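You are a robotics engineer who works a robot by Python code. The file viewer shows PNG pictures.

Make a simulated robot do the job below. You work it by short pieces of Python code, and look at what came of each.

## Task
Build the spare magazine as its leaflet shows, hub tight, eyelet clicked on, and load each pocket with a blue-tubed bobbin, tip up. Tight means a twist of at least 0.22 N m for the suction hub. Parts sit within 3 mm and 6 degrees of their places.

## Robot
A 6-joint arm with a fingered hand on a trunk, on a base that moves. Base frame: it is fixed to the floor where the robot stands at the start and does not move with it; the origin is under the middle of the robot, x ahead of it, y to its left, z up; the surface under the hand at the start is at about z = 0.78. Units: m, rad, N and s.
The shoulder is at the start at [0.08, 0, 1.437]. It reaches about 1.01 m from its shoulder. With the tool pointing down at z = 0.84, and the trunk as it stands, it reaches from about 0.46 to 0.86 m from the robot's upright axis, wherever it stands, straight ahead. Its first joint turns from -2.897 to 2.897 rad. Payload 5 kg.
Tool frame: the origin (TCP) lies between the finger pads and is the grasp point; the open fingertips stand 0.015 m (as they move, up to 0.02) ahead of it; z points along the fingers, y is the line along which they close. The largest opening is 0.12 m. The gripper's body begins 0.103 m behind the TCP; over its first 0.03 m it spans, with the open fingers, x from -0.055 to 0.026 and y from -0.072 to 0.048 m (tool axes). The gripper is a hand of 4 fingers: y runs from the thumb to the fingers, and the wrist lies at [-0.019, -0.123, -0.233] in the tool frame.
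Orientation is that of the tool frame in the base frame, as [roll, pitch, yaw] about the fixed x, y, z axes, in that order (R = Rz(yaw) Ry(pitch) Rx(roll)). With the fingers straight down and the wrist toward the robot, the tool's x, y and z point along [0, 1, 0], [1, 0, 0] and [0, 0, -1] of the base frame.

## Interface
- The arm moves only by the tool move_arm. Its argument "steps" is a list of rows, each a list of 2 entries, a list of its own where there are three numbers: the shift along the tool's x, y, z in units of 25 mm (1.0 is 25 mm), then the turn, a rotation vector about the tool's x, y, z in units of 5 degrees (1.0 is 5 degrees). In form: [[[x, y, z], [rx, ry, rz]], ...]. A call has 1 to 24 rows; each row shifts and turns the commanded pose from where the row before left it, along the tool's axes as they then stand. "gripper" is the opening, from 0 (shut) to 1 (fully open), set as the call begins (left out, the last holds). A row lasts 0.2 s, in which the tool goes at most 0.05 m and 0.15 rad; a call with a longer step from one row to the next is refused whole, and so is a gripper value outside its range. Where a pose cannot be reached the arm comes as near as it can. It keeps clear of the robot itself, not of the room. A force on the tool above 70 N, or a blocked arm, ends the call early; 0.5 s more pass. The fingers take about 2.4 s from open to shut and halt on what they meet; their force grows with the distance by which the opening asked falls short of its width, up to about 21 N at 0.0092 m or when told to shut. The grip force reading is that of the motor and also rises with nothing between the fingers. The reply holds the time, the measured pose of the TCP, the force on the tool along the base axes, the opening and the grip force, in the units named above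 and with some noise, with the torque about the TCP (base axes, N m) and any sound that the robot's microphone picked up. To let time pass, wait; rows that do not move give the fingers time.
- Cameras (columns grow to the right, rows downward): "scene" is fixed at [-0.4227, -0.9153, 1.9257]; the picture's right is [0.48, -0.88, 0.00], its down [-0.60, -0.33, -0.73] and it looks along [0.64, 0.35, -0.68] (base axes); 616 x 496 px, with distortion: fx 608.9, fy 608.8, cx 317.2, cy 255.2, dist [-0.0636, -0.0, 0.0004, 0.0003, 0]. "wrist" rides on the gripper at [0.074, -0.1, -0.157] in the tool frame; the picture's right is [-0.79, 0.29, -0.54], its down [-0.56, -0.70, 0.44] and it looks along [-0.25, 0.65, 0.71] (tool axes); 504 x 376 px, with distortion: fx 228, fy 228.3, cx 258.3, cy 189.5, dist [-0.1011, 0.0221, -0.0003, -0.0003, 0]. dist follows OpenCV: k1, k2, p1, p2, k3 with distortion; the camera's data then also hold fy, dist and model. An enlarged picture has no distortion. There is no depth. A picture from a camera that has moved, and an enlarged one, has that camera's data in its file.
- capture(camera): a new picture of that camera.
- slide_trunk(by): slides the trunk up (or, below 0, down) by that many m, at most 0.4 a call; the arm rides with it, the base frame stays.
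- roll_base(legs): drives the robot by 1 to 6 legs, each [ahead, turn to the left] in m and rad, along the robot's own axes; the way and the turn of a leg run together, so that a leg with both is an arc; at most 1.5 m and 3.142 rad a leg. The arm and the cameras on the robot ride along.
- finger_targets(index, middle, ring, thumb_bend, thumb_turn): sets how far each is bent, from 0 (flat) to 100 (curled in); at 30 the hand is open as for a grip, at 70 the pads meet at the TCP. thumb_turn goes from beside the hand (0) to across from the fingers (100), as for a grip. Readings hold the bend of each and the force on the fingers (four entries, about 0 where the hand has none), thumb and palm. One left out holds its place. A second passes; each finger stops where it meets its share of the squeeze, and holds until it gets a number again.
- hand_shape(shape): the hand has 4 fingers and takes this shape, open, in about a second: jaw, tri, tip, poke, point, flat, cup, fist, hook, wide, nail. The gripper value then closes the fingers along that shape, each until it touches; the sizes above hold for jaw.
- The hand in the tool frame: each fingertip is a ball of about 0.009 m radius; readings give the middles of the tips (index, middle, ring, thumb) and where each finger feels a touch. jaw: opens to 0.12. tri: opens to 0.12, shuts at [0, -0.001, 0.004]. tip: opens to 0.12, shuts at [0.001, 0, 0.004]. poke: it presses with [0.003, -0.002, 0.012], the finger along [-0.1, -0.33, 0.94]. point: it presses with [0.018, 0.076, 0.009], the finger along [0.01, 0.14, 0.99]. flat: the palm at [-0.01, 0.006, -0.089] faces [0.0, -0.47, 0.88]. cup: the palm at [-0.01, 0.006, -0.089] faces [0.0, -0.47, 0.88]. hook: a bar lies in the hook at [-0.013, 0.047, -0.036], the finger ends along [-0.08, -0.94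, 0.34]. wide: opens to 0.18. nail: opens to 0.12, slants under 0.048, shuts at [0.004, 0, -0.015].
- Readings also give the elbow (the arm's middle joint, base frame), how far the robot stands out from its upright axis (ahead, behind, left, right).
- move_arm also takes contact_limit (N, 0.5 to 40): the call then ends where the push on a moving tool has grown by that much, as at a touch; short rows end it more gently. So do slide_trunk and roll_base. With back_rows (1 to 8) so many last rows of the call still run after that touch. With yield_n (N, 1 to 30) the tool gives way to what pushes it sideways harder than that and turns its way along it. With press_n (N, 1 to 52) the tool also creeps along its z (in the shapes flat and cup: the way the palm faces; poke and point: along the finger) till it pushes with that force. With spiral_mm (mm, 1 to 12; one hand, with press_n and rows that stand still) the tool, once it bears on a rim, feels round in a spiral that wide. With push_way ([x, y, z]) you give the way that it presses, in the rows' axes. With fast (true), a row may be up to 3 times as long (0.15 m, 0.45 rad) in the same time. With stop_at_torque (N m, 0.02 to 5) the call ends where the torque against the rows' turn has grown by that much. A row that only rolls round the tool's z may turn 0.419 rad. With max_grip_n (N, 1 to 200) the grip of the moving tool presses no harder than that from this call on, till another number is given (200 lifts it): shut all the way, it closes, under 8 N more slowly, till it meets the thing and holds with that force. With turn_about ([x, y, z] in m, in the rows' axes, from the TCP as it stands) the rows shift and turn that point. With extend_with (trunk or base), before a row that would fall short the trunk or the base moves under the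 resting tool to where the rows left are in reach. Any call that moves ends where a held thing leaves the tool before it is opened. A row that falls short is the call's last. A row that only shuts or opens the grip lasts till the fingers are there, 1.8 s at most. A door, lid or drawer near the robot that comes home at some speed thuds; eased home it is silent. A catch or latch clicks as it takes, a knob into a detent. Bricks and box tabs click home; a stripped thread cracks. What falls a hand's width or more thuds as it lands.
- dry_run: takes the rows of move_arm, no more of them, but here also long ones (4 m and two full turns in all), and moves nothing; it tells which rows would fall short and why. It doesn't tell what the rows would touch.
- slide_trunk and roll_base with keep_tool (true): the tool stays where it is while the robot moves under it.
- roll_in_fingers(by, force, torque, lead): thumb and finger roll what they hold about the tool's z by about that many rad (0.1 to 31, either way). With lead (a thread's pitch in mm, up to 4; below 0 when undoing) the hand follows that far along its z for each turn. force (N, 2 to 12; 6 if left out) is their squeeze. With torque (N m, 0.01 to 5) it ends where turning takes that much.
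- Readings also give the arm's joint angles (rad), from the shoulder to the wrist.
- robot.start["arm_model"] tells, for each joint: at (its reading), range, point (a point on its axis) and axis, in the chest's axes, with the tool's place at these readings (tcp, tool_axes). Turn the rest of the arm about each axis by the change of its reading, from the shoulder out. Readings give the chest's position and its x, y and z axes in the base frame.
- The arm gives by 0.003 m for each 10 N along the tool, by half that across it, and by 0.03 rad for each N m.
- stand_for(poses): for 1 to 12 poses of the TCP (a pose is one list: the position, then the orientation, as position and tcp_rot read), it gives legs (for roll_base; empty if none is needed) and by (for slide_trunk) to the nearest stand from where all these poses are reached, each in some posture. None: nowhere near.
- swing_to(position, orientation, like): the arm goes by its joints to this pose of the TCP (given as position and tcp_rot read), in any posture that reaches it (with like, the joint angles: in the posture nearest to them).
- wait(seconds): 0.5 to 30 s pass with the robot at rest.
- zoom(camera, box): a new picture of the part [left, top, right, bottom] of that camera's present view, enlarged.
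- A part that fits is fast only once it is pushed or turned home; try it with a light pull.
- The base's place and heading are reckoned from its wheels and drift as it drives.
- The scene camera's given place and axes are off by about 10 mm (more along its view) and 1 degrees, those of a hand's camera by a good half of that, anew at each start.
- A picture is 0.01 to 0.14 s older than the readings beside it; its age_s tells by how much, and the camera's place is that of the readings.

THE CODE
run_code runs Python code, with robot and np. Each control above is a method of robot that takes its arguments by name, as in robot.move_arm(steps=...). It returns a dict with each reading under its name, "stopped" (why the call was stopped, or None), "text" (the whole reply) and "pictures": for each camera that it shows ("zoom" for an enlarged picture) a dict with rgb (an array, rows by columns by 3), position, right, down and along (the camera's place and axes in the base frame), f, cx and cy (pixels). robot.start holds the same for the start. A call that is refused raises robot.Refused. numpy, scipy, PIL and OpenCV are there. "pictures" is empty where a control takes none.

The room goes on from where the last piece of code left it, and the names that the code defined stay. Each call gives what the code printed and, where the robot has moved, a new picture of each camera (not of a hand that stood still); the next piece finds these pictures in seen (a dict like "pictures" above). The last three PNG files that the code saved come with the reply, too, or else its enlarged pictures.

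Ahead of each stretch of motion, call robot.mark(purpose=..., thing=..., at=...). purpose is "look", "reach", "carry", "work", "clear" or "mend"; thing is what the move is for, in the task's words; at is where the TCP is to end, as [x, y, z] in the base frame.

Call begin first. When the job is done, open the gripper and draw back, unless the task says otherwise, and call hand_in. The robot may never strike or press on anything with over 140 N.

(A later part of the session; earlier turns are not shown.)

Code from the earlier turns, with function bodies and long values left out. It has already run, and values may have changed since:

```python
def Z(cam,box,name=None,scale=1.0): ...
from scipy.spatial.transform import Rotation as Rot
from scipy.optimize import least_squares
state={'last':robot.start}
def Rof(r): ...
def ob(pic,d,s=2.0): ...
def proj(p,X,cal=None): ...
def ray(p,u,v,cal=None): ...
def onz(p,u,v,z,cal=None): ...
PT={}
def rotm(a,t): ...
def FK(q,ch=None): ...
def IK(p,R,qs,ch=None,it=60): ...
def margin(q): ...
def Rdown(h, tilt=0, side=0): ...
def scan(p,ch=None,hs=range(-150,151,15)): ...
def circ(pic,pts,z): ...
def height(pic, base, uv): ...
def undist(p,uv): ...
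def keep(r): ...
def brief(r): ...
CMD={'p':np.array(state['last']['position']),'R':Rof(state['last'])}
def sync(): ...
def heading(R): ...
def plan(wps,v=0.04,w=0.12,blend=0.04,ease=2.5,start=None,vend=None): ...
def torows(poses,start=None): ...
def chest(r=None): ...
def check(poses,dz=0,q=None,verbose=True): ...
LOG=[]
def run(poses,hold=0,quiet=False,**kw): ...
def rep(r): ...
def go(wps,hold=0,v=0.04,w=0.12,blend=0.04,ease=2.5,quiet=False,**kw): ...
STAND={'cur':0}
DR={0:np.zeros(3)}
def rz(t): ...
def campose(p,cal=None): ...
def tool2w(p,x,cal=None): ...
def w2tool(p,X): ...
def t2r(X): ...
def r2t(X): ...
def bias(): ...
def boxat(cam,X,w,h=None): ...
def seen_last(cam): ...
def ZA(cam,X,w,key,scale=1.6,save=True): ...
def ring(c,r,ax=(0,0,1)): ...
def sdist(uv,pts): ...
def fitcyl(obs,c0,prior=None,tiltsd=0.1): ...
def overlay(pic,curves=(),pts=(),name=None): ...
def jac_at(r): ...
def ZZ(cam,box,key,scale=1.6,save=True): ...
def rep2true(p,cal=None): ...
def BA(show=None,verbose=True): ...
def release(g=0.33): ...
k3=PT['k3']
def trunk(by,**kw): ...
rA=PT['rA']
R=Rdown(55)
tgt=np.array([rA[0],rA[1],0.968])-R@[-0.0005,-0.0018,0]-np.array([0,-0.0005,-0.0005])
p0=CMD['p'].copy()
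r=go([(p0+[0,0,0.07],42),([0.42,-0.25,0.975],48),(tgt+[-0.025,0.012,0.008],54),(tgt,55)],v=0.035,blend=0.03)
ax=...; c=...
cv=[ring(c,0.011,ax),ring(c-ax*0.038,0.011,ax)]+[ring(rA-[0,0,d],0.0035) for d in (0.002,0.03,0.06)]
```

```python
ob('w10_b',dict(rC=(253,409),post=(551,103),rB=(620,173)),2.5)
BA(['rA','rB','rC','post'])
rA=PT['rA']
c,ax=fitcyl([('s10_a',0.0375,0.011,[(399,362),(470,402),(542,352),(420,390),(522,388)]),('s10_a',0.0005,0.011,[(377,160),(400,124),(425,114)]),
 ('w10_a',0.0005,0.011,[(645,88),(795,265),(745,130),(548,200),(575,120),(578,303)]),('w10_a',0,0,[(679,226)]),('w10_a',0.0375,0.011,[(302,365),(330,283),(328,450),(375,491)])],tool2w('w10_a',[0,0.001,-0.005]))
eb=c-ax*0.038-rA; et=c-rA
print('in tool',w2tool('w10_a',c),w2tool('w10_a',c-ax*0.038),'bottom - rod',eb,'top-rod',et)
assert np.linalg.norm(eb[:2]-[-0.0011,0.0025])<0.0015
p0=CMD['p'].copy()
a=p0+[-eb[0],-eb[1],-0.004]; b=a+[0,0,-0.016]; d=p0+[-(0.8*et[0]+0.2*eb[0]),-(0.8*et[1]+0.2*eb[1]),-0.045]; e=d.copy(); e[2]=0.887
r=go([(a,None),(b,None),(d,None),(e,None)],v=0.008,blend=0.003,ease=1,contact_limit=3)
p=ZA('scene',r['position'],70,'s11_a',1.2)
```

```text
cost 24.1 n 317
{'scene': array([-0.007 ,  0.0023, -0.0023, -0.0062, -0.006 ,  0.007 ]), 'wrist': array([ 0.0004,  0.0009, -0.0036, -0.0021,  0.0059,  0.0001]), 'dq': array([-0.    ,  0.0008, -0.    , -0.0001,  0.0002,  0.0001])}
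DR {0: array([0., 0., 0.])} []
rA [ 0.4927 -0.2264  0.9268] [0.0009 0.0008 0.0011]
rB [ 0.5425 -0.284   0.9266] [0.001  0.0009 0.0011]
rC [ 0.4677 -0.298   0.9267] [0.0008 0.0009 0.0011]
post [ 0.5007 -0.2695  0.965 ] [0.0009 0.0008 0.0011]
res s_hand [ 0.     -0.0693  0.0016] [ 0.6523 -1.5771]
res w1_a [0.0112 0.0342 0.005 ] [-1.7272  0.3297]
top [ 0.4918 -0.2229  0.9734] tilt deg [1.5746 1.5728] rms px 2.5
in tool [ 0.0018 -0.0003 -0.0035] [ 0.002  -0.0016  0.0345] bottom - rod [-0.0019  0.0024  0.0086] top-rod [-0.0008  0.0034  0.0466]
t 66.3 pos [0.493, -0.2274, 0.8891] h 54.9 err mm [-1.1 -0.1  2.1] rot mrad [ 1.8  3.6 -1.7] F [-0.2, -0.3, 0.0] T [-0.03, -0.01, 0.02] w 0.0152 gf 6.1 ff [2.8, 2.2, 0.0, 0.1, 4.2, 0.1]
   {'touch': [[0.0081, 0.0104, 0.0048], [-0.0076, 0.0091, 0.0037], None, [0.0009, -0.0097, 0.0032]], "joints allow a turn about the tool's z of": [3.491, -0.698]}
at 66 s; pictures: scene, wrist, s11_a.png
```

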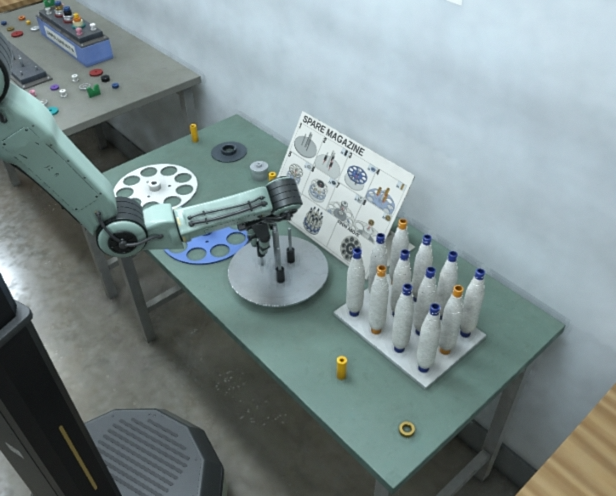

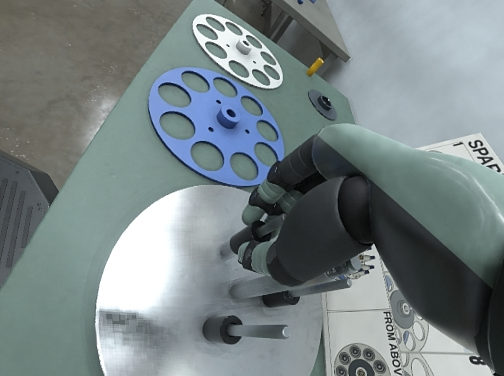

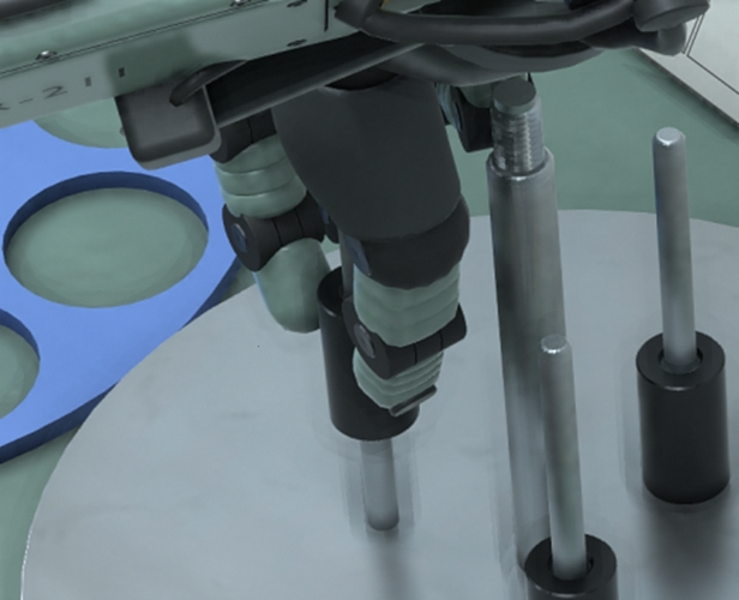

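```python
robot.mark(purpose='clear',thing='black spacer',at=[CMD['p'][0],CMD['p'][1],0.96])
r=release()
bc=PT['bc']
robot.mark(purpose='reach',thing='blue disc',at=[bc[0],bc[1],0.801])
p0=CMD['p'].copy()
r=go([([p0[0],p0[1],0.975],55),([0.51,-0.14,0.985],35),([bc[0],bc[1],0.90],-45),([bc[0],bc[1],0.86],-54)],v=0.035,blend=0.025)
r=keep(robot.hand_shape(shape='jaw')); LOG.append({k:v for k,v in r.items() if k!='pictures'}); rep(r)
p=ZA('wrist',bc,130,'w12_a',2)
for n in ['bh1','bh2','bh3','bc']: print(n,proj('w12_a',PT[n]))
p=ZA('scene',PT['post0']+[0,0,0.05],100,'s12_a',1.2)
```

```text
t 72.7 pos [0.5543, 0.0072, 0.8607] h -54.0 err mm [-0.8  0.1  0.7] rot mrad [-0.9 -3.1 -0.3] F [-0.1, -0.1, 0.0] T [0.01, 0.02, 0.0] w 0.0409 gf 0.1 ff [0.0, 0.1, 0.0, 0.0, 0.0, 0.0]
   {"joints allow a turn about the tool's z of": [1.396, -3.84]}
t 73.6 pos [0.5546, 0.0069, 0.8606] h -53.9 err mm [-0.5 -0.2  0.6] rot mrad [-0.3 -4.   1.7] F [-0.1, -0.3, -0.5] T [0.02, 0.02, -0.02] w 0.1179 gf 0.1 ff [0.1, 0.1, 0.0, 0.1, 0.0, 0.0]
bh1 [410.0451 127.2353]
bh2 [693.5317 521.0853]
bh3 [213.5513 605.1174]
bc [517.6815 371.8304]
at 74 s; pictures: scene, wrist, w12_a.png, s12_a.png
```

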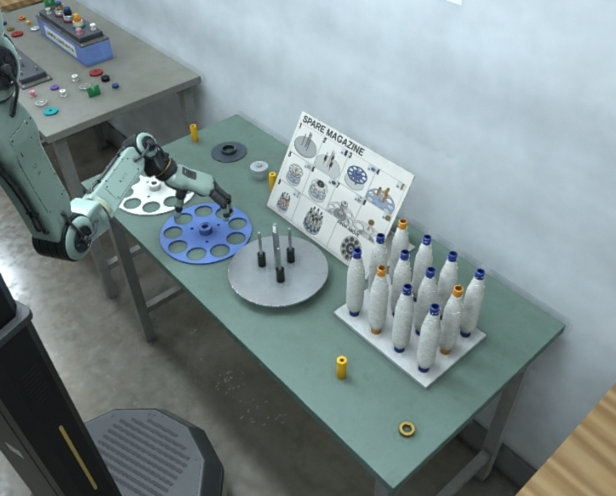

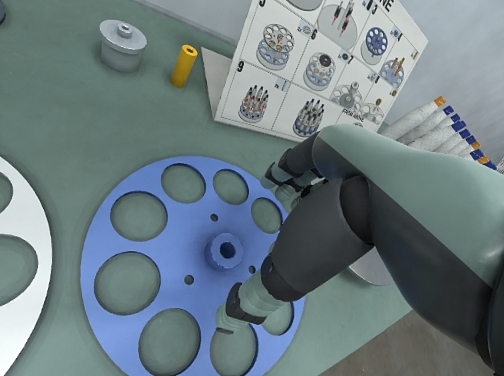

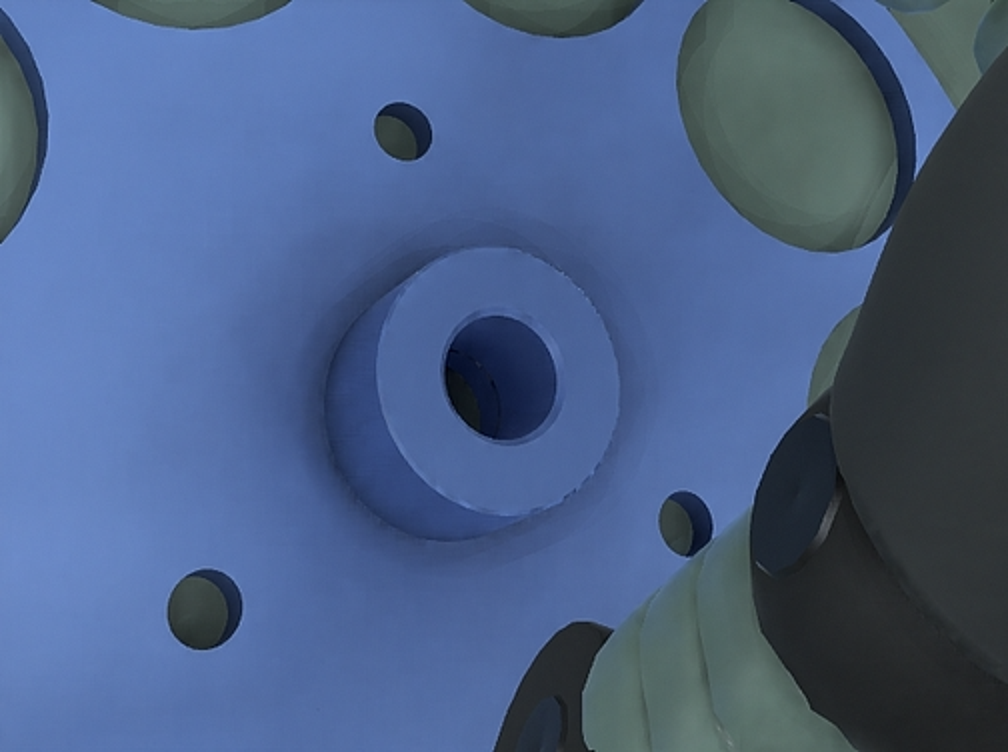

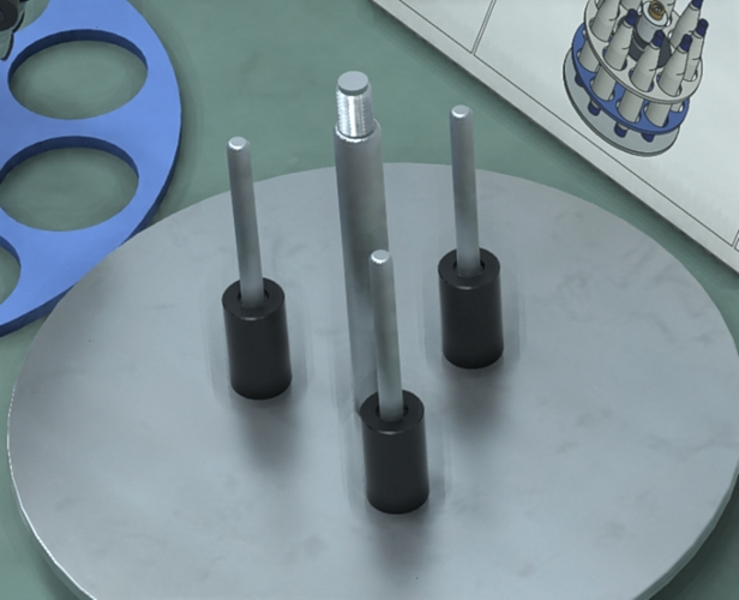

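```python
ob('w12_a',dict(bh1=(403,131),bh2=(685,523),bh3=(204,609),bc=(502,377)))
p=ZZ('wrist',[90,8,215,102],'w12_b',2)
p=ZZ('scene',[205,130,290,200],'s12_b',1.6)
print(proj('w12_b',PT['hub']),proj('w12_b',PT['y2']),proj('s12_b',PT['hub']),proj('s12_b',PT['cov']))
```

```text
[323.6294 169.8194] [798.1952 366.96  ] [621.5741 385.803 ] [275.067  205.7932]
at 74 s; pictures: w12_b.png, s12_b.png
```

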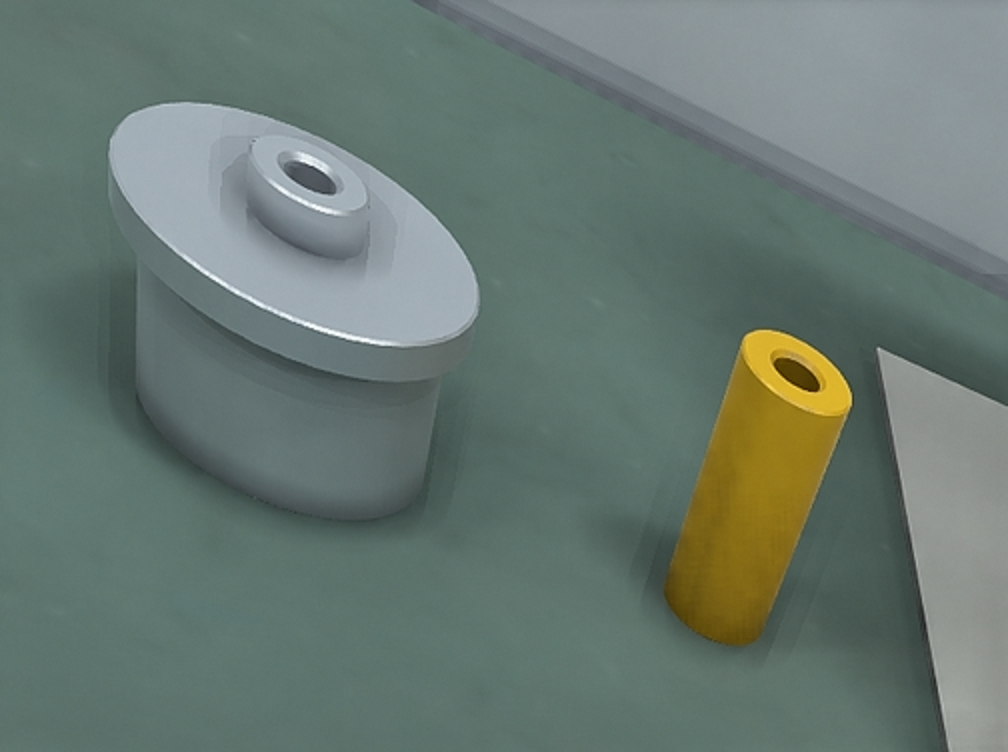

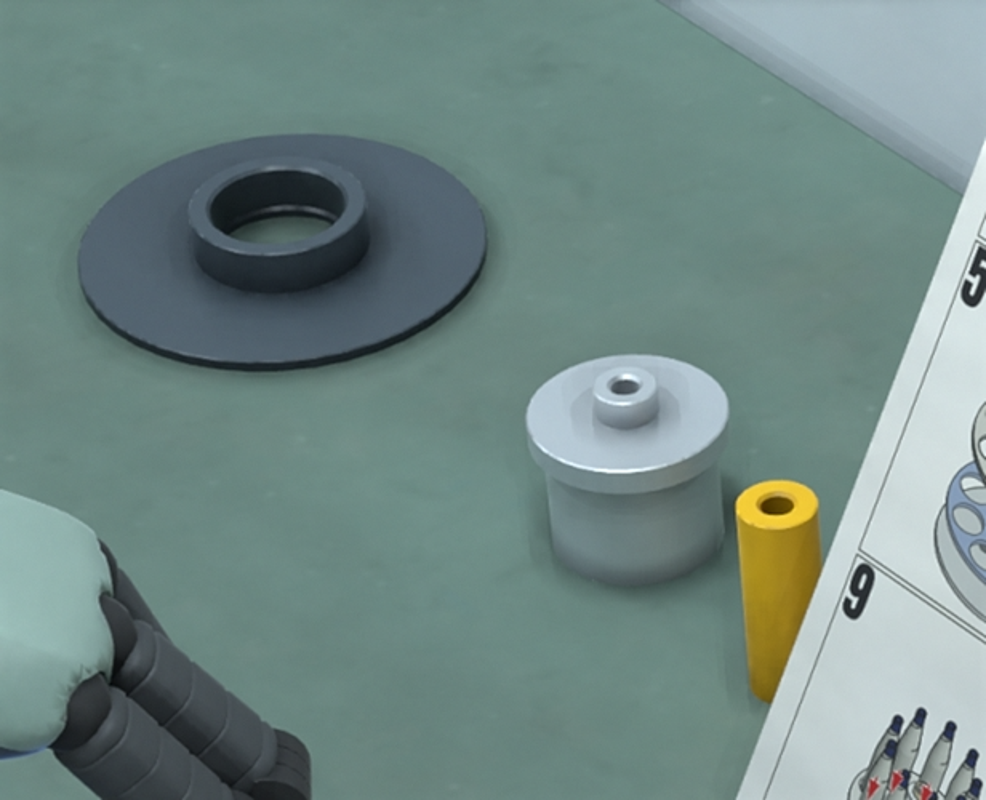

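```python
ob('w12_b',dict(hub=(310,174),y2=(797,372)),2.5); ob('s12_b',dict(hub=(625,385),cov=(278,207)))
BA(['bc','bh1','bh2','bh3','hub','cov','y2','y3','wc'])
def ang(a,b): d=PT[a]-PT[b]; return np.degrees(np.arctan2(d[1],d[0]))
print([round(ang(n,'bc'),1) for n in ('bh1','bh2','bh3')],[round(ang(n,'post'),1) for n in ('rB','rC','rA')],[round(ang(n,'wc'),1) for n in ('wh1','wh2','wh3')])
def aim(pic,X,xt,R=None):
    """commanded position that puts tool point xt on the fitted point X, from the stop of picture pic"""
    cur=tool2w(pic,[0,0,0]); R=CMD['R'] if R is None else R
    dr=DR[STAND['cur']]
    return CMD['p']+rz(-dr[2])@(np.asarray(X)-cur)-R@np.asarray(xt,float)
tgt=aim('w12_a',PT['bc'],[0,0.001,-0.0045]); print(tgt)
r=go([(tgt+[0,0,0.03],None),(tgt,None)],v=0.015,ease=1.5,gripper=0.48)
r=run([],hold=1,gripper=0.29,max_grip_n=8); print(r['fingertips'])
p=ZZ('wrist',[200,175,320,275],'w13_a',1.8)
```

```text
cost 26.4 n 339
{'scene': array([-0.0068,  0.002 , -0.0023, -0.0065, -0.0062,  0.0068]), 'wrist': array([ 0.0006,  0.0008, -0.0037, -0.0021,  0.0055,  0.0002]), 'dq': array([-0.    ,  0.0002,  0.0008, -0.0008,  0.0001,  0.0001])}
DR {0: array([0., 0., 0.])} []
bc [0.5555 0.0081 0.8041] [0.001  0.0007 0.001 ]
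bh1 [ 0.5971 -0.0066  0.7845] [0.0011 0.0007 0.001 ]
bh2 [ 0.5223 -0.0207  0.7844] [0.001  0.0007 0.001 ]
bh3 [0.5475 0.0511 0.7844] [0.001  0.0007 0.001 ]
hub [0.8574 0.0192 0.8291] [0.0017 0.0011 0.0013]
cov [0.9254 0.1872 0.7955] [0.0044 0.0034 0.0035]
y2 [ 0.8199 -0.054   0.838 ] [0.0015 0.001  0.0011]
y3 [0.9294 0.3312 0.838 ] [0.002  0.0019 0.0011]
wc [0.6483 0.273  0.8041] [0.0016 0.0015 0.0011]
res s_hand [ 0.     -0.0693  0.0016] [ 0.6281 -1.6418]
res w1_a [0.0112 0.0342 0.005 ] [-1.7757  0.3762]
[np.float64(-19.4), np.float64(-139.1), np.float64(100.6)] [np.float64(-19.2), np.float64(-139.2), np.float64(100.6)] [np.float64(-48.0), np.float64(-167.2), np.float64(72.8)]
[0.5551 0.0093 0.7982]
t 75.3 pos [0.5547, 0.0088, 0.8017] h -53.9 err mm [-0.4 -0.5  3.5] rot mrad [ 2.5 -4.4  1.7] F [-1.6, 0.1, 5.4] T [0.1, 0.05, 0.04] w 0.0589 gf 5.5 ff [0.9, 1.4, 0.0, 0.1, 3.7, 0.0]
   {'touch': [[0.0133, 0.039, 0.0148], [-0.0093, 0.0373, 0.0153], None, [0.0041, -0.0451, 0.015]], "joints allow a turn about the tool's z of": [1.745, -3.316]}
t 76.0 pos [0.5547, 0.0091, 0.8001] h -54.0 err mm [-0.4 -0.2  1.9] rot mrad [ 0.6 -7.  -0.3] F [0.2, 1.5, 4.1] T [0.08, 0.01, -0.04] w 0.0451 gf 8.2 ff [0.8, 0.0, 0.1, 0.0, 3.9, 0.1]
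   {'mean force': [-0.04, -0.02, 4.56], 'touch': [[0.0097, 0.0269, 0.0123], None, None, [0.0047, -0.027, 0.0113]], "joints allow a turn about the tool's z of": [1.745, -3.316]}
[[0.0075, 0.028, 0.0043], [-0.0141, 0.0307, 0.0039], [-0.0357, 0.0281, 0.0008], [0.0001, -0.0274, 0.0023]]
at 76 s; pictures: scene, wrist, w13_a.png
```

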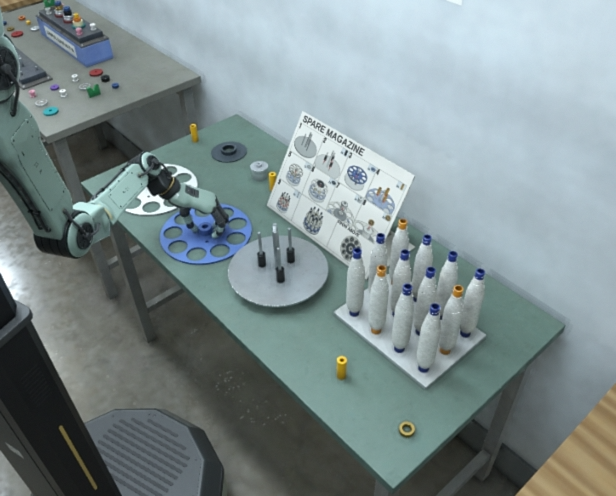

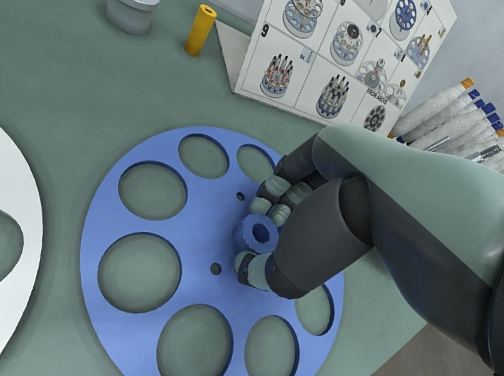

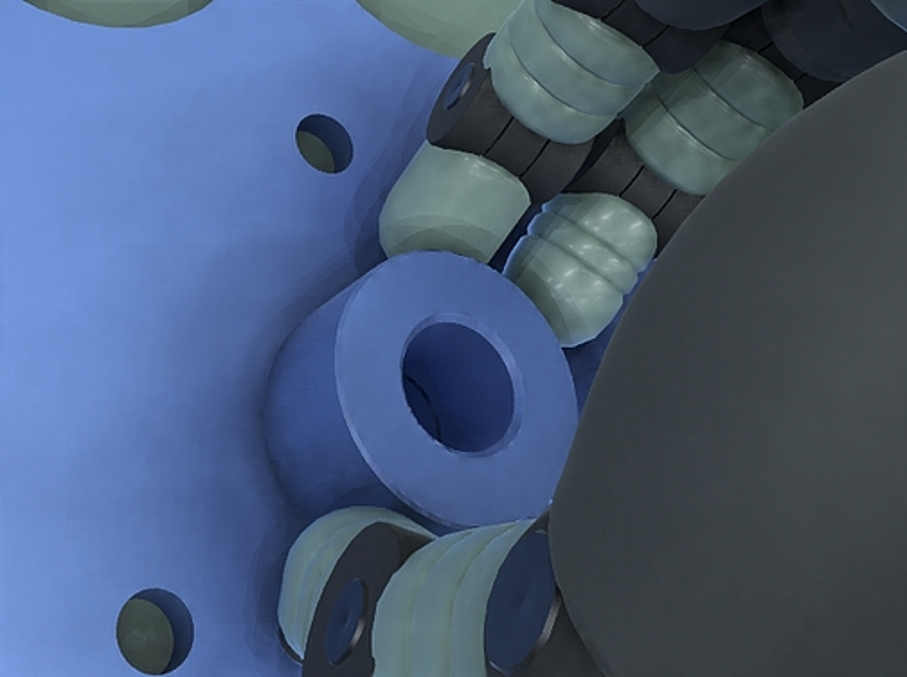

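```python
r=run([(CMD['p']+[0,0,0.002],CMD['R']),(CMD['p']+[0,0,0.004],CMD['R'])],hold=1); print(r['fingertips'])
r=run([],hold=2,gripper=0.22,max_grip_n=9); print(r['fingertips'])
p=ZZ('wrist',[200,175,320,275],'w13_b',1.8)
```

```text
t 77.8 pos [0.5555, 0.0095, 0.8021] h -53.9 err mm [ 0.4  0.2 -0.1] rot mrad [ 0.3 -4.8  1.7] F [1.0, 1.2, 1.0] T [-0.01, 0.01, 0.01] w 0.03 gf 0.7 ff [0.8, 0.0, 0.0, 0.0, 0.1, 0.1]
   {'touch': [[0.0057, 0.0185, 0.005], None, None, None], "joints allow a turn about the tool's z of": [1.745, -3.316]}
[[0.0077, 0.0226, 0.0051], [-0.0139, 0.0233, 0.0051], [-0.0345, 0.0189, 0.0013], [0.0001, -0.0256, 0.0024]]
t 78.7 pos [0.5536, 0.0088, 0.8023] h -53.9 err mm [-1.5 -0.5  0.1] rot mrad [ 0.3 -4.8  1.7] F [0.7, -0.2, 2.8] T [0.03, -0.04, 0.0] w 0.0268 gf 2.9 ff [2.8, 0.9, 0.1, 0.0, 2.0, 0.0]
   {'mean force': [0.38, -0.75, 1.7], 'touch': [[0.0069, 0.0187, 0.0052], [-0.0108, 0.0166, 0.0049], None, [0.0009, -0.018, 0.0033]], "joints allow a turn about the tool's z of": [1.745, -3.316]}
[[0.0077, 0.0226, 0.0051], [-0.0145, 0.0222, 0.0056], [-0.0345, 0.0189, 0.0013], [-0.0009, -0.0233, 0.003]]
at 79 s; pictures: scene, wrist, w13_b.png
```

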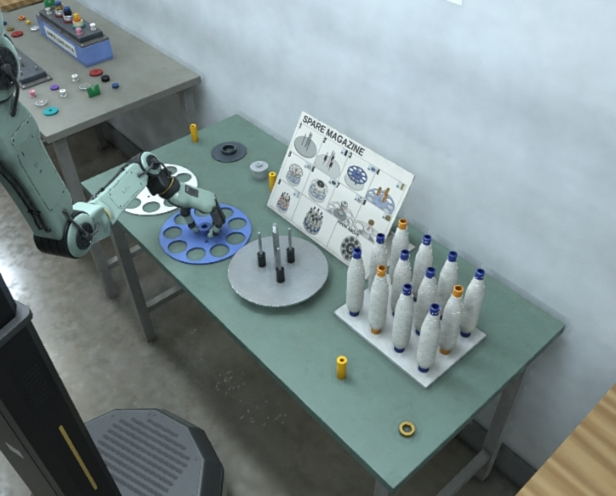

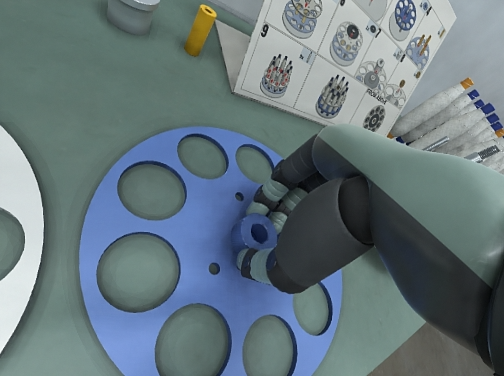

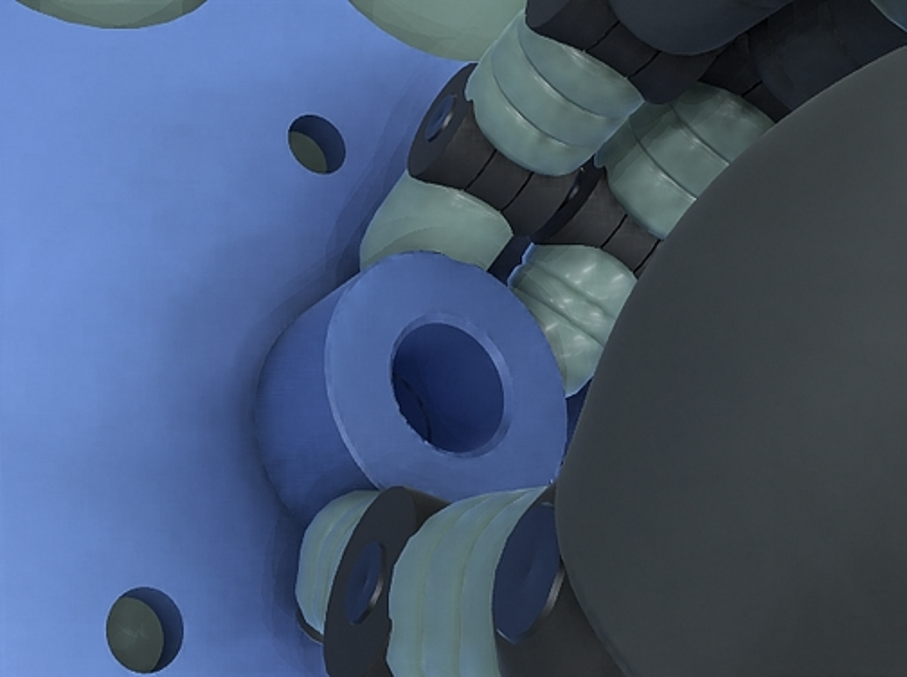

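```python
r=run([],hold=2,gripper=0.16,max_grip_n=10); print(r['fingertips'])
assert r['finger forces'][4]>4
robot.mark(purpose='carry',thing='blue disc',at=[0.5007,-0.2695,0.885])
r=go([(CMD['p']+[0,0,0.06],None)],v=0.015,ease=1.5,hold=2); print(r['fingertips'])
p=ZZ('wrist',[200,175,320,275],'w14_a',1.8)
p=ZZ('scene',[150,175,262,265],'s14_a',1.6)
```

```text
t 79.5 pos [0.5542, 0.0084, 0.8021] h -53.9 err mm [-0.9 -0.9 -0.1] rot mrad [ 0.3 -4.8  1.7] F [-0.3, -0.3, 2.2] T [0.01, 0.0, 0.01] w 0.0246 gf 9.6 ff [5.5, 0.8, 0.1, 0.1, 5.5, 0.1]
   {'mean force': [0.03, -0.87, 2.79], 'touch': [[0.0056, 0.0189, 0.0049], [-0.0101, 0.016, 0.0075], None, [-0.0009, -0.0177, 0.003]], "joints allow a turn about the tool's z of": [1.745, -3.316]}
[[0.0075, 0.0219, 0.0053], [-0.0134, 0.0195, 0.0043], [-0.0353, 0.0146, 0.0006], [-0.0009, -0.0212, 0.0032]]
t 81.9 pos [0.5543, 0.0092, 0.8624] h -53.9 err mm [-0.8 -0.1  0.2] rot mrad [-0.9 -3.1  1.7] F [-0.4, -0.1, -2.7] T [-0.01, 0.04, 0.0] w 0.0242 gf 9.6 ff [7.4, 1.8, 0.0, 0.0, 8.3, 0.0]
   {'mean force': [-0.14, -0.12, -2.86], 'touch': [[0.0073, 0.0188, 0.0055], [-0.0093, 0.0157, 0.0117], None, [-0.0011, -0.0174, 0.0031]], "joints allow a turn about the tool's z of": [1.396, -3.84]}
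[[0.0075, 0.0219, 0.0053], [-0.0146, 0.0192, 0.0036], [-0.0346, 0.0152, -0.0004], [-0.0009, -0.0212, 0.0032]]
at 82 s; pictures: scene, wrist, w14_a.png, s14_a.png
```

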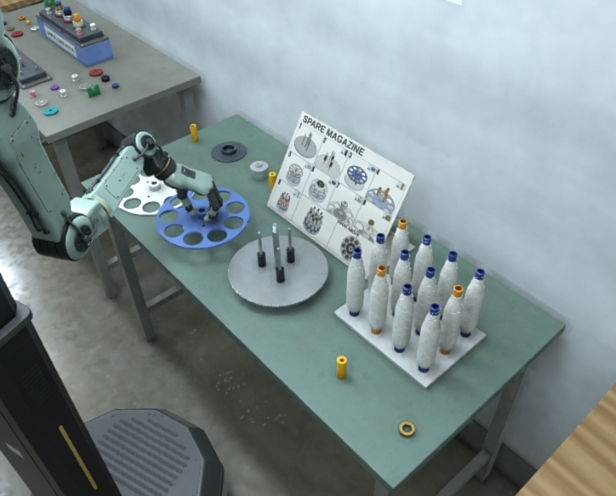

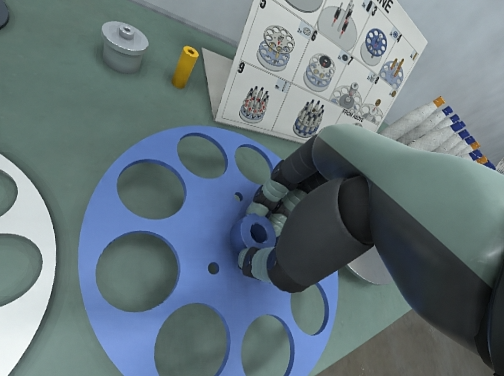

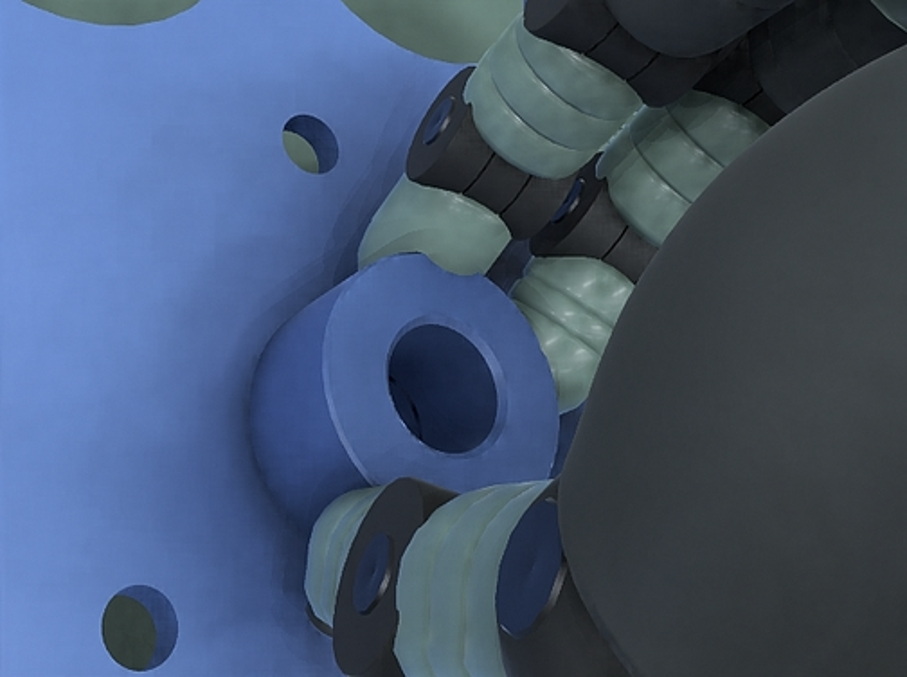

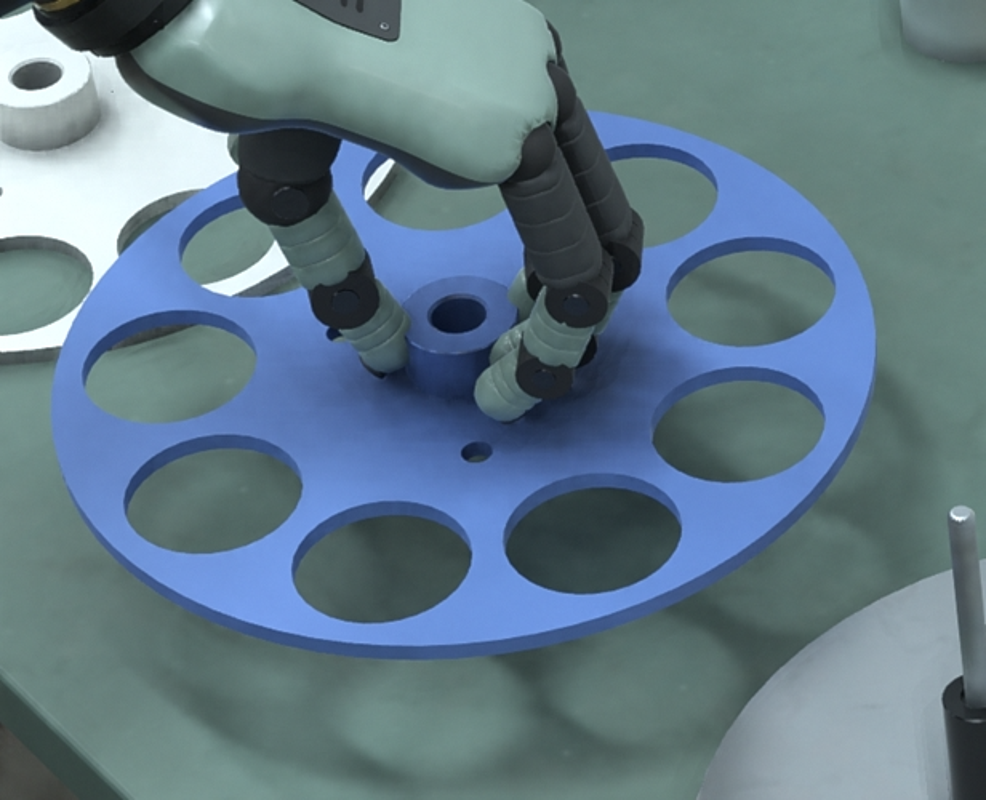

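```python
def dfeat(name):
    if name=='c': return np.array([0,0,0.0197])
    if name[0]=='h': a=np.radians(-120*(int(name[1])-1)); return np.array([0.0437*np.cos(a),0.0437*np.sin(a),0])
    a=np.radians(float(name[1:])); return np.array([0.0938*np.cos(a),0.0938*np.sin(a),0])
def fitdisc(obs,c0,phi0):
    def pose(x): return x[:3],Rot.from_rotvec([x[3],x[4],0]).as_matrix()@rz(x[5])
    def res(x):
        c,R=pose(x); return np.concatenate([(proj(pic,c+R@dfeat(n))-uv)/2 for pic,n,uv in obs]+[(x[:3]-c0)/0.02,x[3:5]/0.1])
    s=least_squares(res,np.r_[c0,0,0,np.radians(phi0)],x_scale=[.001]*3+[.02]*3)
    print('centre',s.x[:3],'tilt',np.degrees(s.x[3:5]),'phi %.2f'%np.degrees(s.x[5]),'res',np.round(2*s.fun[:-5],1))
    return pose(s.x)
c,Rd=fitdisc([('s14_a','p-140',(381.5,562)),('s14_a','p-100',(592,534))][:0]+[('s14_a','p-140',(381.5,562)),('s14_a','p-100',(592,534)),('s14_a','p-60',(738.5,424)),('s14_a','p-20',(750.5,292)),('s14_a','p-180',(213,494)),('s14_a','p-220',(170,367)),('s14_a','h2',(476,452)),('s14_a','c',(457,314)),
  ('w14_a','h1',(310,143)),('w14_a','h3',(140,627)),('w14_a','c',(445,386))],tool2w('w14_a',[0,0,0.016]),-19.3)
print(w2tool('w14_a',c),[w2tool('w14_a',c+Rd@dfeat(n)) for n in ('h1','h2','h3')])
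```

```text
centre [0.5563 0.0102 0.8431] tilt [ 1.605  -1.3516] phi -19.26 res [ 0.6  0.4 -0.2 -0.6 -2.5 -0.4 -1.7 -2.   1.1  0.4  0.2 -0.6  0.1 -0.1  0.5  0.4 -0.4  3.6  1.2 -3.  -0.6  0.4]
[0.0019 0.     0.0198] [array([0.0267, 0.036 , 0.0195]), array([-0.0416,  0.0036,  0.0213]), array([ 0.0206, -0.0395,  0.0187])]
at 82 s; pictures: none, as the robot has not moved
```

```python
def retarget(pic,c,Rd,c_des,R_des):
    """commanded pose that takes a held thing from (c,Rd), seen at this stop, to (c_des,R_des)"""
    Q=rz(-DR[STAND['cur']][2]); dR=R_des@Rd.T
    cur=tool2w(pic,[0,0,0]); new=np.asarray(c_des)+dR@(cur-c)
    return CMD['p']+Q@(new-cur), Q@dR@Q.T@CMD['R']
post=PT['post']; PHI=-19.27
tp,tR=retarget('w14_a',c,Rd,[post[0],post[1],0.979],rz(np.radians(PHI))); print(tp,heading(tR))
p0=CMD['p'].copy()
r=go([([p0[0],p0[1]-0.01,0.96],None),([0.535,-0.09,1.012],tR),(tp+[0.005,0.03,0.012],tR),(tp,tR)],v=0.025,blend=0.04,ease=3)
p=ZZ('wrist',[200,175,320,275],'w15_a',1.8)
p=ZA('scene',[post[0],post[1],0.96],125,'s15_a',1.6)
p=ZZ('wrist',[75,120,345,376],'w15_b',1.8)
```

```text
[ 0.4998 -0.2697  0.9982] -53.99975325791742
t 86.2 pos [0.499, -0.2691, 0.9993] h -53.8 err mm [-0.8  0.6  1.1] rot mrad [ 1.9 -0.5  3.9] F [1.1, -0.1, -3.2] T [0.01, 0.04, -0.01] w 0.0242 gf 9.7 ff [7.5, 1.8, 0.1, 0.0, 8.3, 0.1]
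   {'touch': [[0.0075, 0.019, 0.0045], [-0.0101, 0.0158, 0.0111], None, [-0.0003, -0.0171, 0.0031]], "joints allow a turn about the tool's z of": [1.047, -1.92]}
at 86 s; pictures: scene, wrist, w15_a.png, s15_a.png, w15_b.png
```

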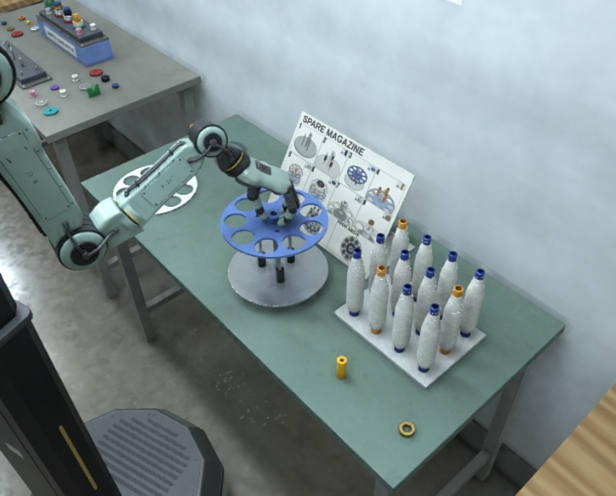

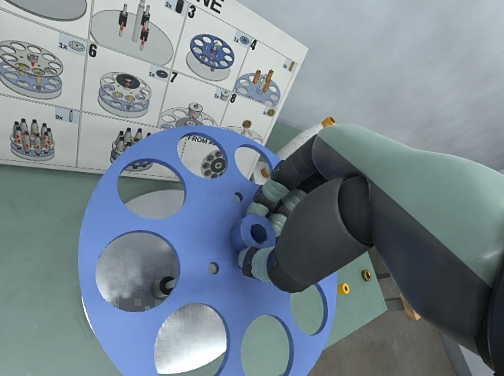

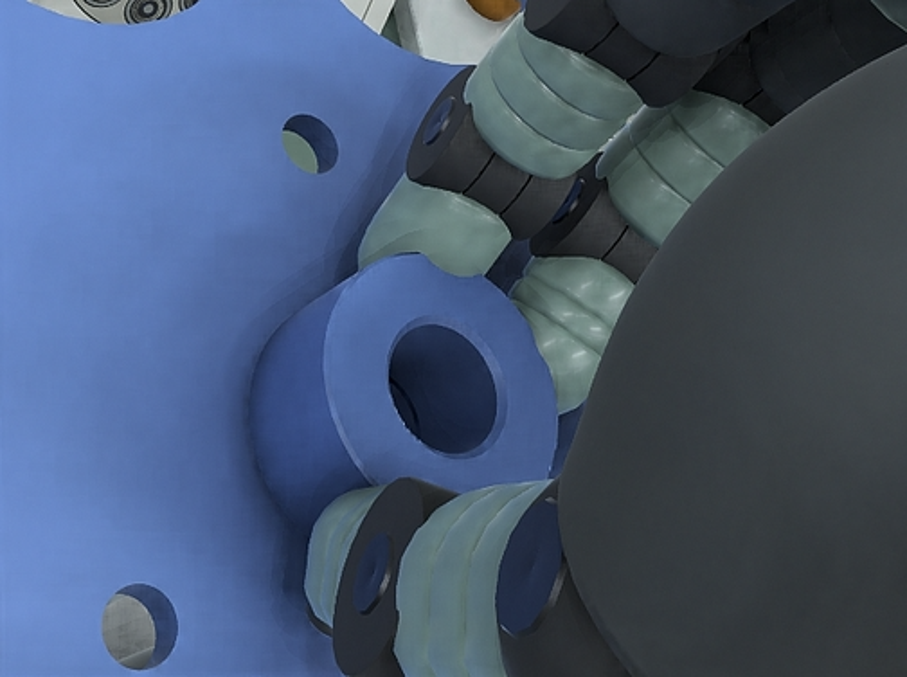

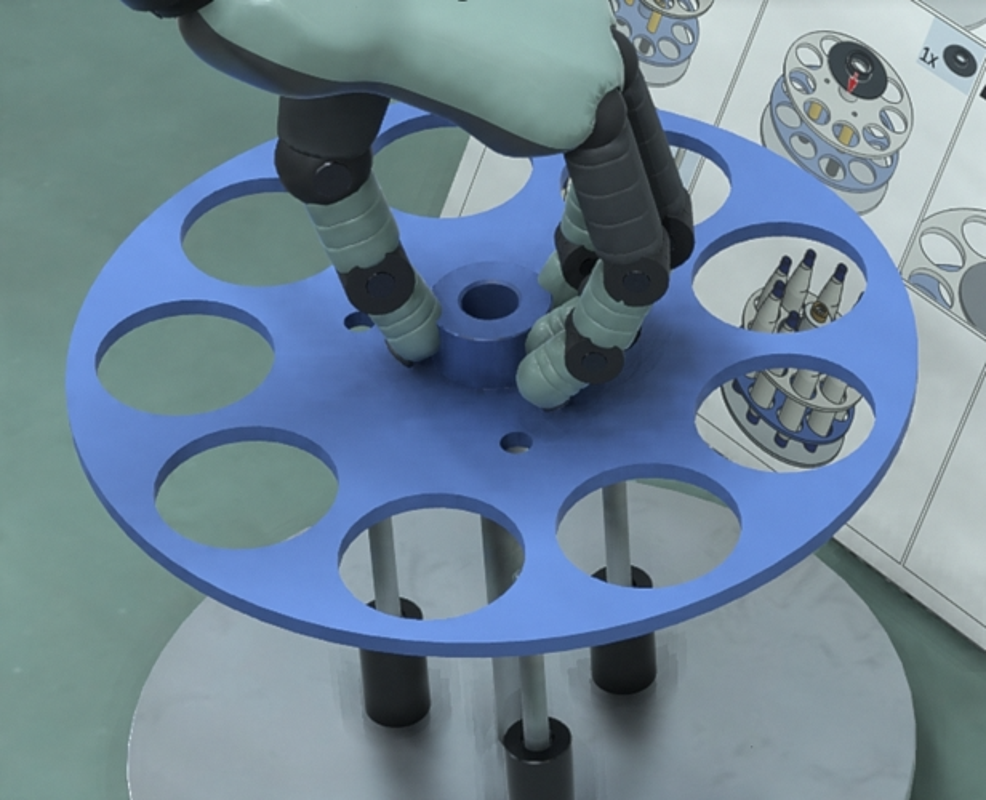

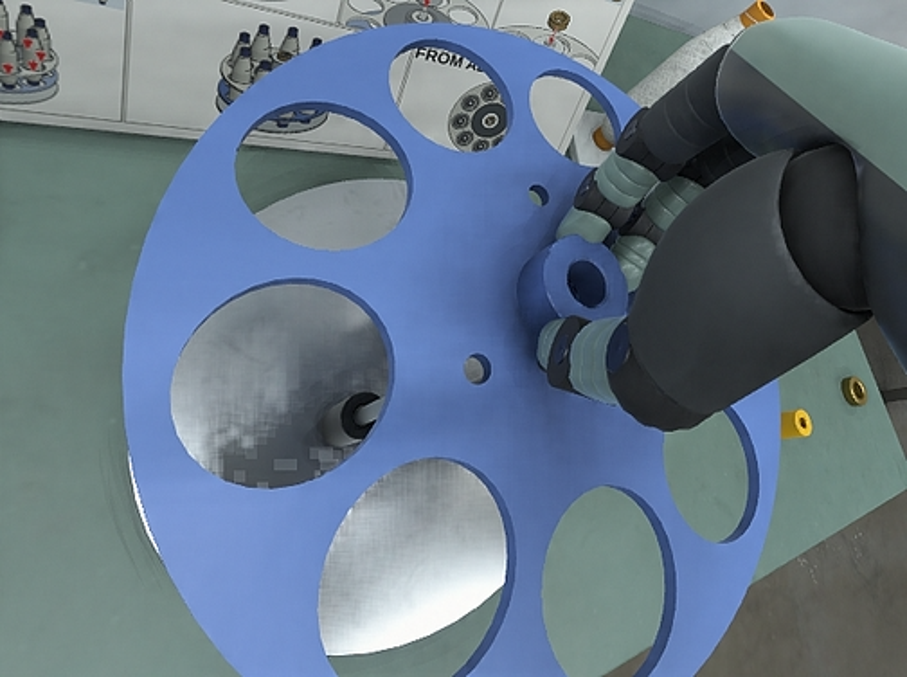

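```python
c,Rd=fitdisc([('s15_a','p-140',(431,556.5)),('s15_a','p-100',(649,526)),('s15_a','p-60',(785,413.5)),('s15_a','p-20',(780,278.5)),('s15_a','p-180',(247,487.5)),('s15_a','p-220',(185,357.5)),('s15_a','h2',(516,443)),('s15_a','c',(490,299)),
  ('w15_a','h1',(310,143)),('w15_a','h3',(140,626)),('w15_a','c',(445,386))],tool2w('w15_a',[0,0,0.016]),-19.3)
print(c-post,w2tool('w15_a',c))
```

```text
centre [ 0.4987 -0.2697  0.9807] tilt [-0.012   0.6719] phi -18.78 res [-0.5  0.2 -2.4 -1.  -3.6 -0.7 -5.4  1.1 -2.1  2.5 -2.4  4.7 -2.3  1.2 -3.3  4.2 -1.9  0.2  3.8 -4.6  0.4 -5.2]
[-0.0018 -0.0003  0.0158] [ 0.0002 -0.0001  0.0191]
at 86 s; pictures: none, as the robot has not moved
```

```python
tp,tR=retarget('w15_a',c,Rd,[post[0]-0.0002,post[1],0.975],Rot.from_rotvec([0,np.radians(0.25),0]).as_matrix()@rz(np.radians(-19.15)))
e=tp.copy(); e[2]=0.885
r=go([(tp,tR),(e,tR)],v=0.008,blend=0.002,ease=1,contact_limit=4)
p=ZA('scene',[post[0],post[1],0.88],125,'s16_a',1.6)
```

```text
t 91.3 pos [0.5002, -0.2698, 0.8861] h -54.3 err mm [-1.  -0.4  1.1] rot mrad [ 0.6 -0.2  1.7] F [-0.1, 1.0, -1.9] T [0.04, -0.03, 0.01] w 0.0232 gf 9.9 ff [7.3, 1.2, 0.0, 0.0, 9.0, 0.1]
   {'touch': [[0.0076, 0.0186, 0.0042], [-0.0099, 0.0156, 0.0091], None, [-0.0011, -0.0179, 0.0027]], "joints allow a turn about the tool's z of": [1.745, -3.316]}
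at 91 s; pictures: scene, wrist, s16_a.png
```

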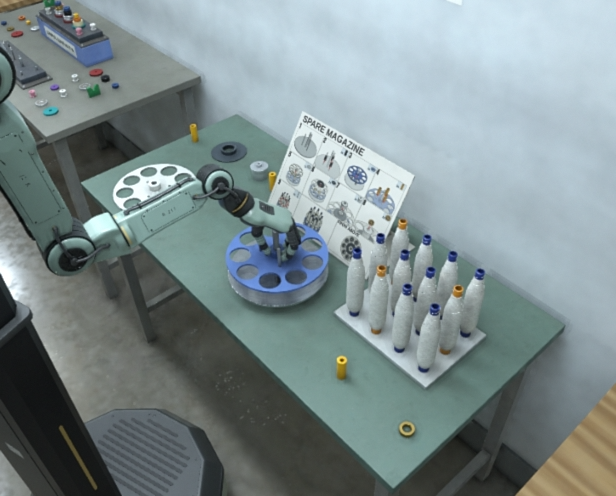

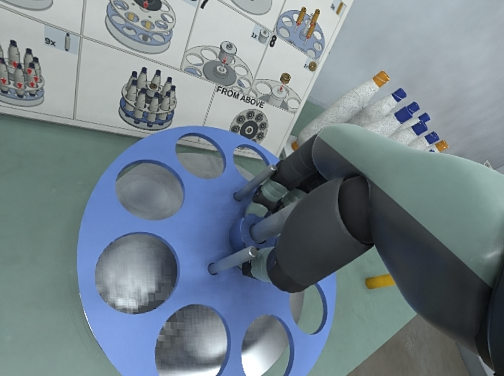

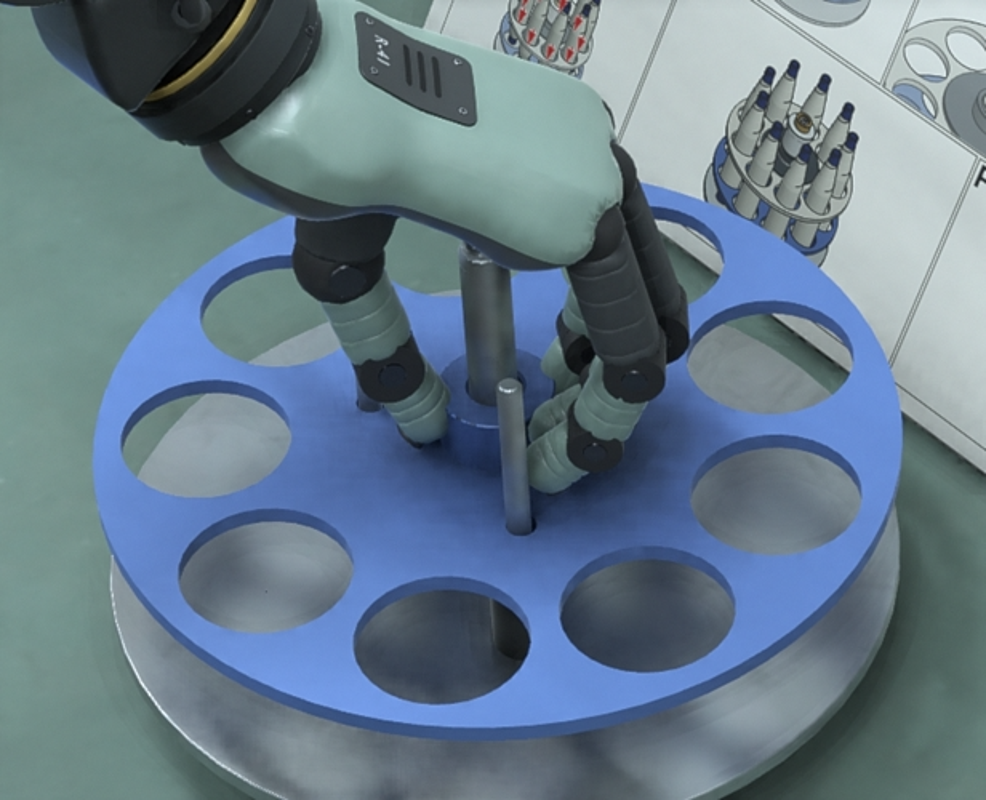

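```python
e=CMD['p'].copy(); e[2]=0.8765
r=go([(e,None)],v=0.003,ease=0,contact_limit=3)
robot.mark(purpose='clear',thing='blue disc',at=[e[0],e[1],0.99])
r=run([],hold=1,gripper=0.36)
y1=PT['y1']
p0=CMD['p'].copy()
P=plan([([p0[0],p0[1],0.995],None),([0.40,-0.40,1.0],-60),([y1[0],y1[1],0.93],-65),([y1[0],y1[1],0.885],-65)],v=0.035,blend=0.02)
check(P)
robot.mark(purpose='reach',thing='yellow spacer',at=[y1[0],y1[1],0.833])
r=run(P)
p=ZA('scene',[post[0],post[1],0.88],125,'s17_a',1.6)
p=ZA('wrist',y1,100,'w17_a',1.4); print(proj('w17_a',y1))
```

```text
STOPPED: stopped in row 3: the force on the tool changed by as much as was asked; the commanded pose now lies on the row's line, as far along as the tool got
t 92.6 pos [0.4989, -0.2697, 0.8802] h -54.4 err mm [0. 0. 0.] rot mrad [0. 0. 0.] F [-0.3, 1.0, -1.4] T [0.03, -0.07, -0.05] w 0.0233 gf 10.2 ff [7.9, 1.8, 0.0, 0.0, 8.8, 0.0]
   {'touch': [[0.0077, 0.0189, 0.0051], [-0.0099, 0.0155, 0.0101], None, [0.0, -0.0167, 0.0031]], "joints allow a turn about the tool's z of": [2.443, -3.316], 'stopped in row 3': "the force on the tool changed by as much as was asked; the commanded pose now lies on the row's line, as far along as the tool got"}
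t 94.0 pos [0.499, -0.2698, 0.8801] h -54.2 err mm [ 0.1 -0.1 -0.1] rot mrad [0.2 1.4 3. ] F [-0.6, 0.0, 0.0] T [0.0, 0.0, -0.02] w 0.0446 gf 0.0 ff [0.0, 0.1, 0.0, 0.0, 0.0, 0.0]
   {'mean force': [-0.55, 0.2, -0.49], "joints allow a turn about the tool's z of": [2.443, -3.316]}
rows 18 margin 0.55 err 0.0000 dq 0.09 elbow low [ 0.1122 -0.0164  1.0991] q end [ 1.242   0.2487  0.      1.4259  0.0753 -1.033  -0.1247]
t 97.9 pos [0.3048, -0.557, 0.8826] h -64.8 err mm [ 1.1 -0.4 -2.4] rot mrad [ 3.2 -0.7  3.7] F [-0.6, -0.5, -0.4] T [0.01, 0.03, -0.01] w 0.0444 gf 0.0 ff [0.1, 0.1, 0.0, 0.0, 0.0, 0.0]
   {"joints allow a turn about the tool's z of": [1.92, -1.571]}
[353.426  258.1559]
at 98 s; pictures: scene, wrist, s17_a.png, w17_a.png
```

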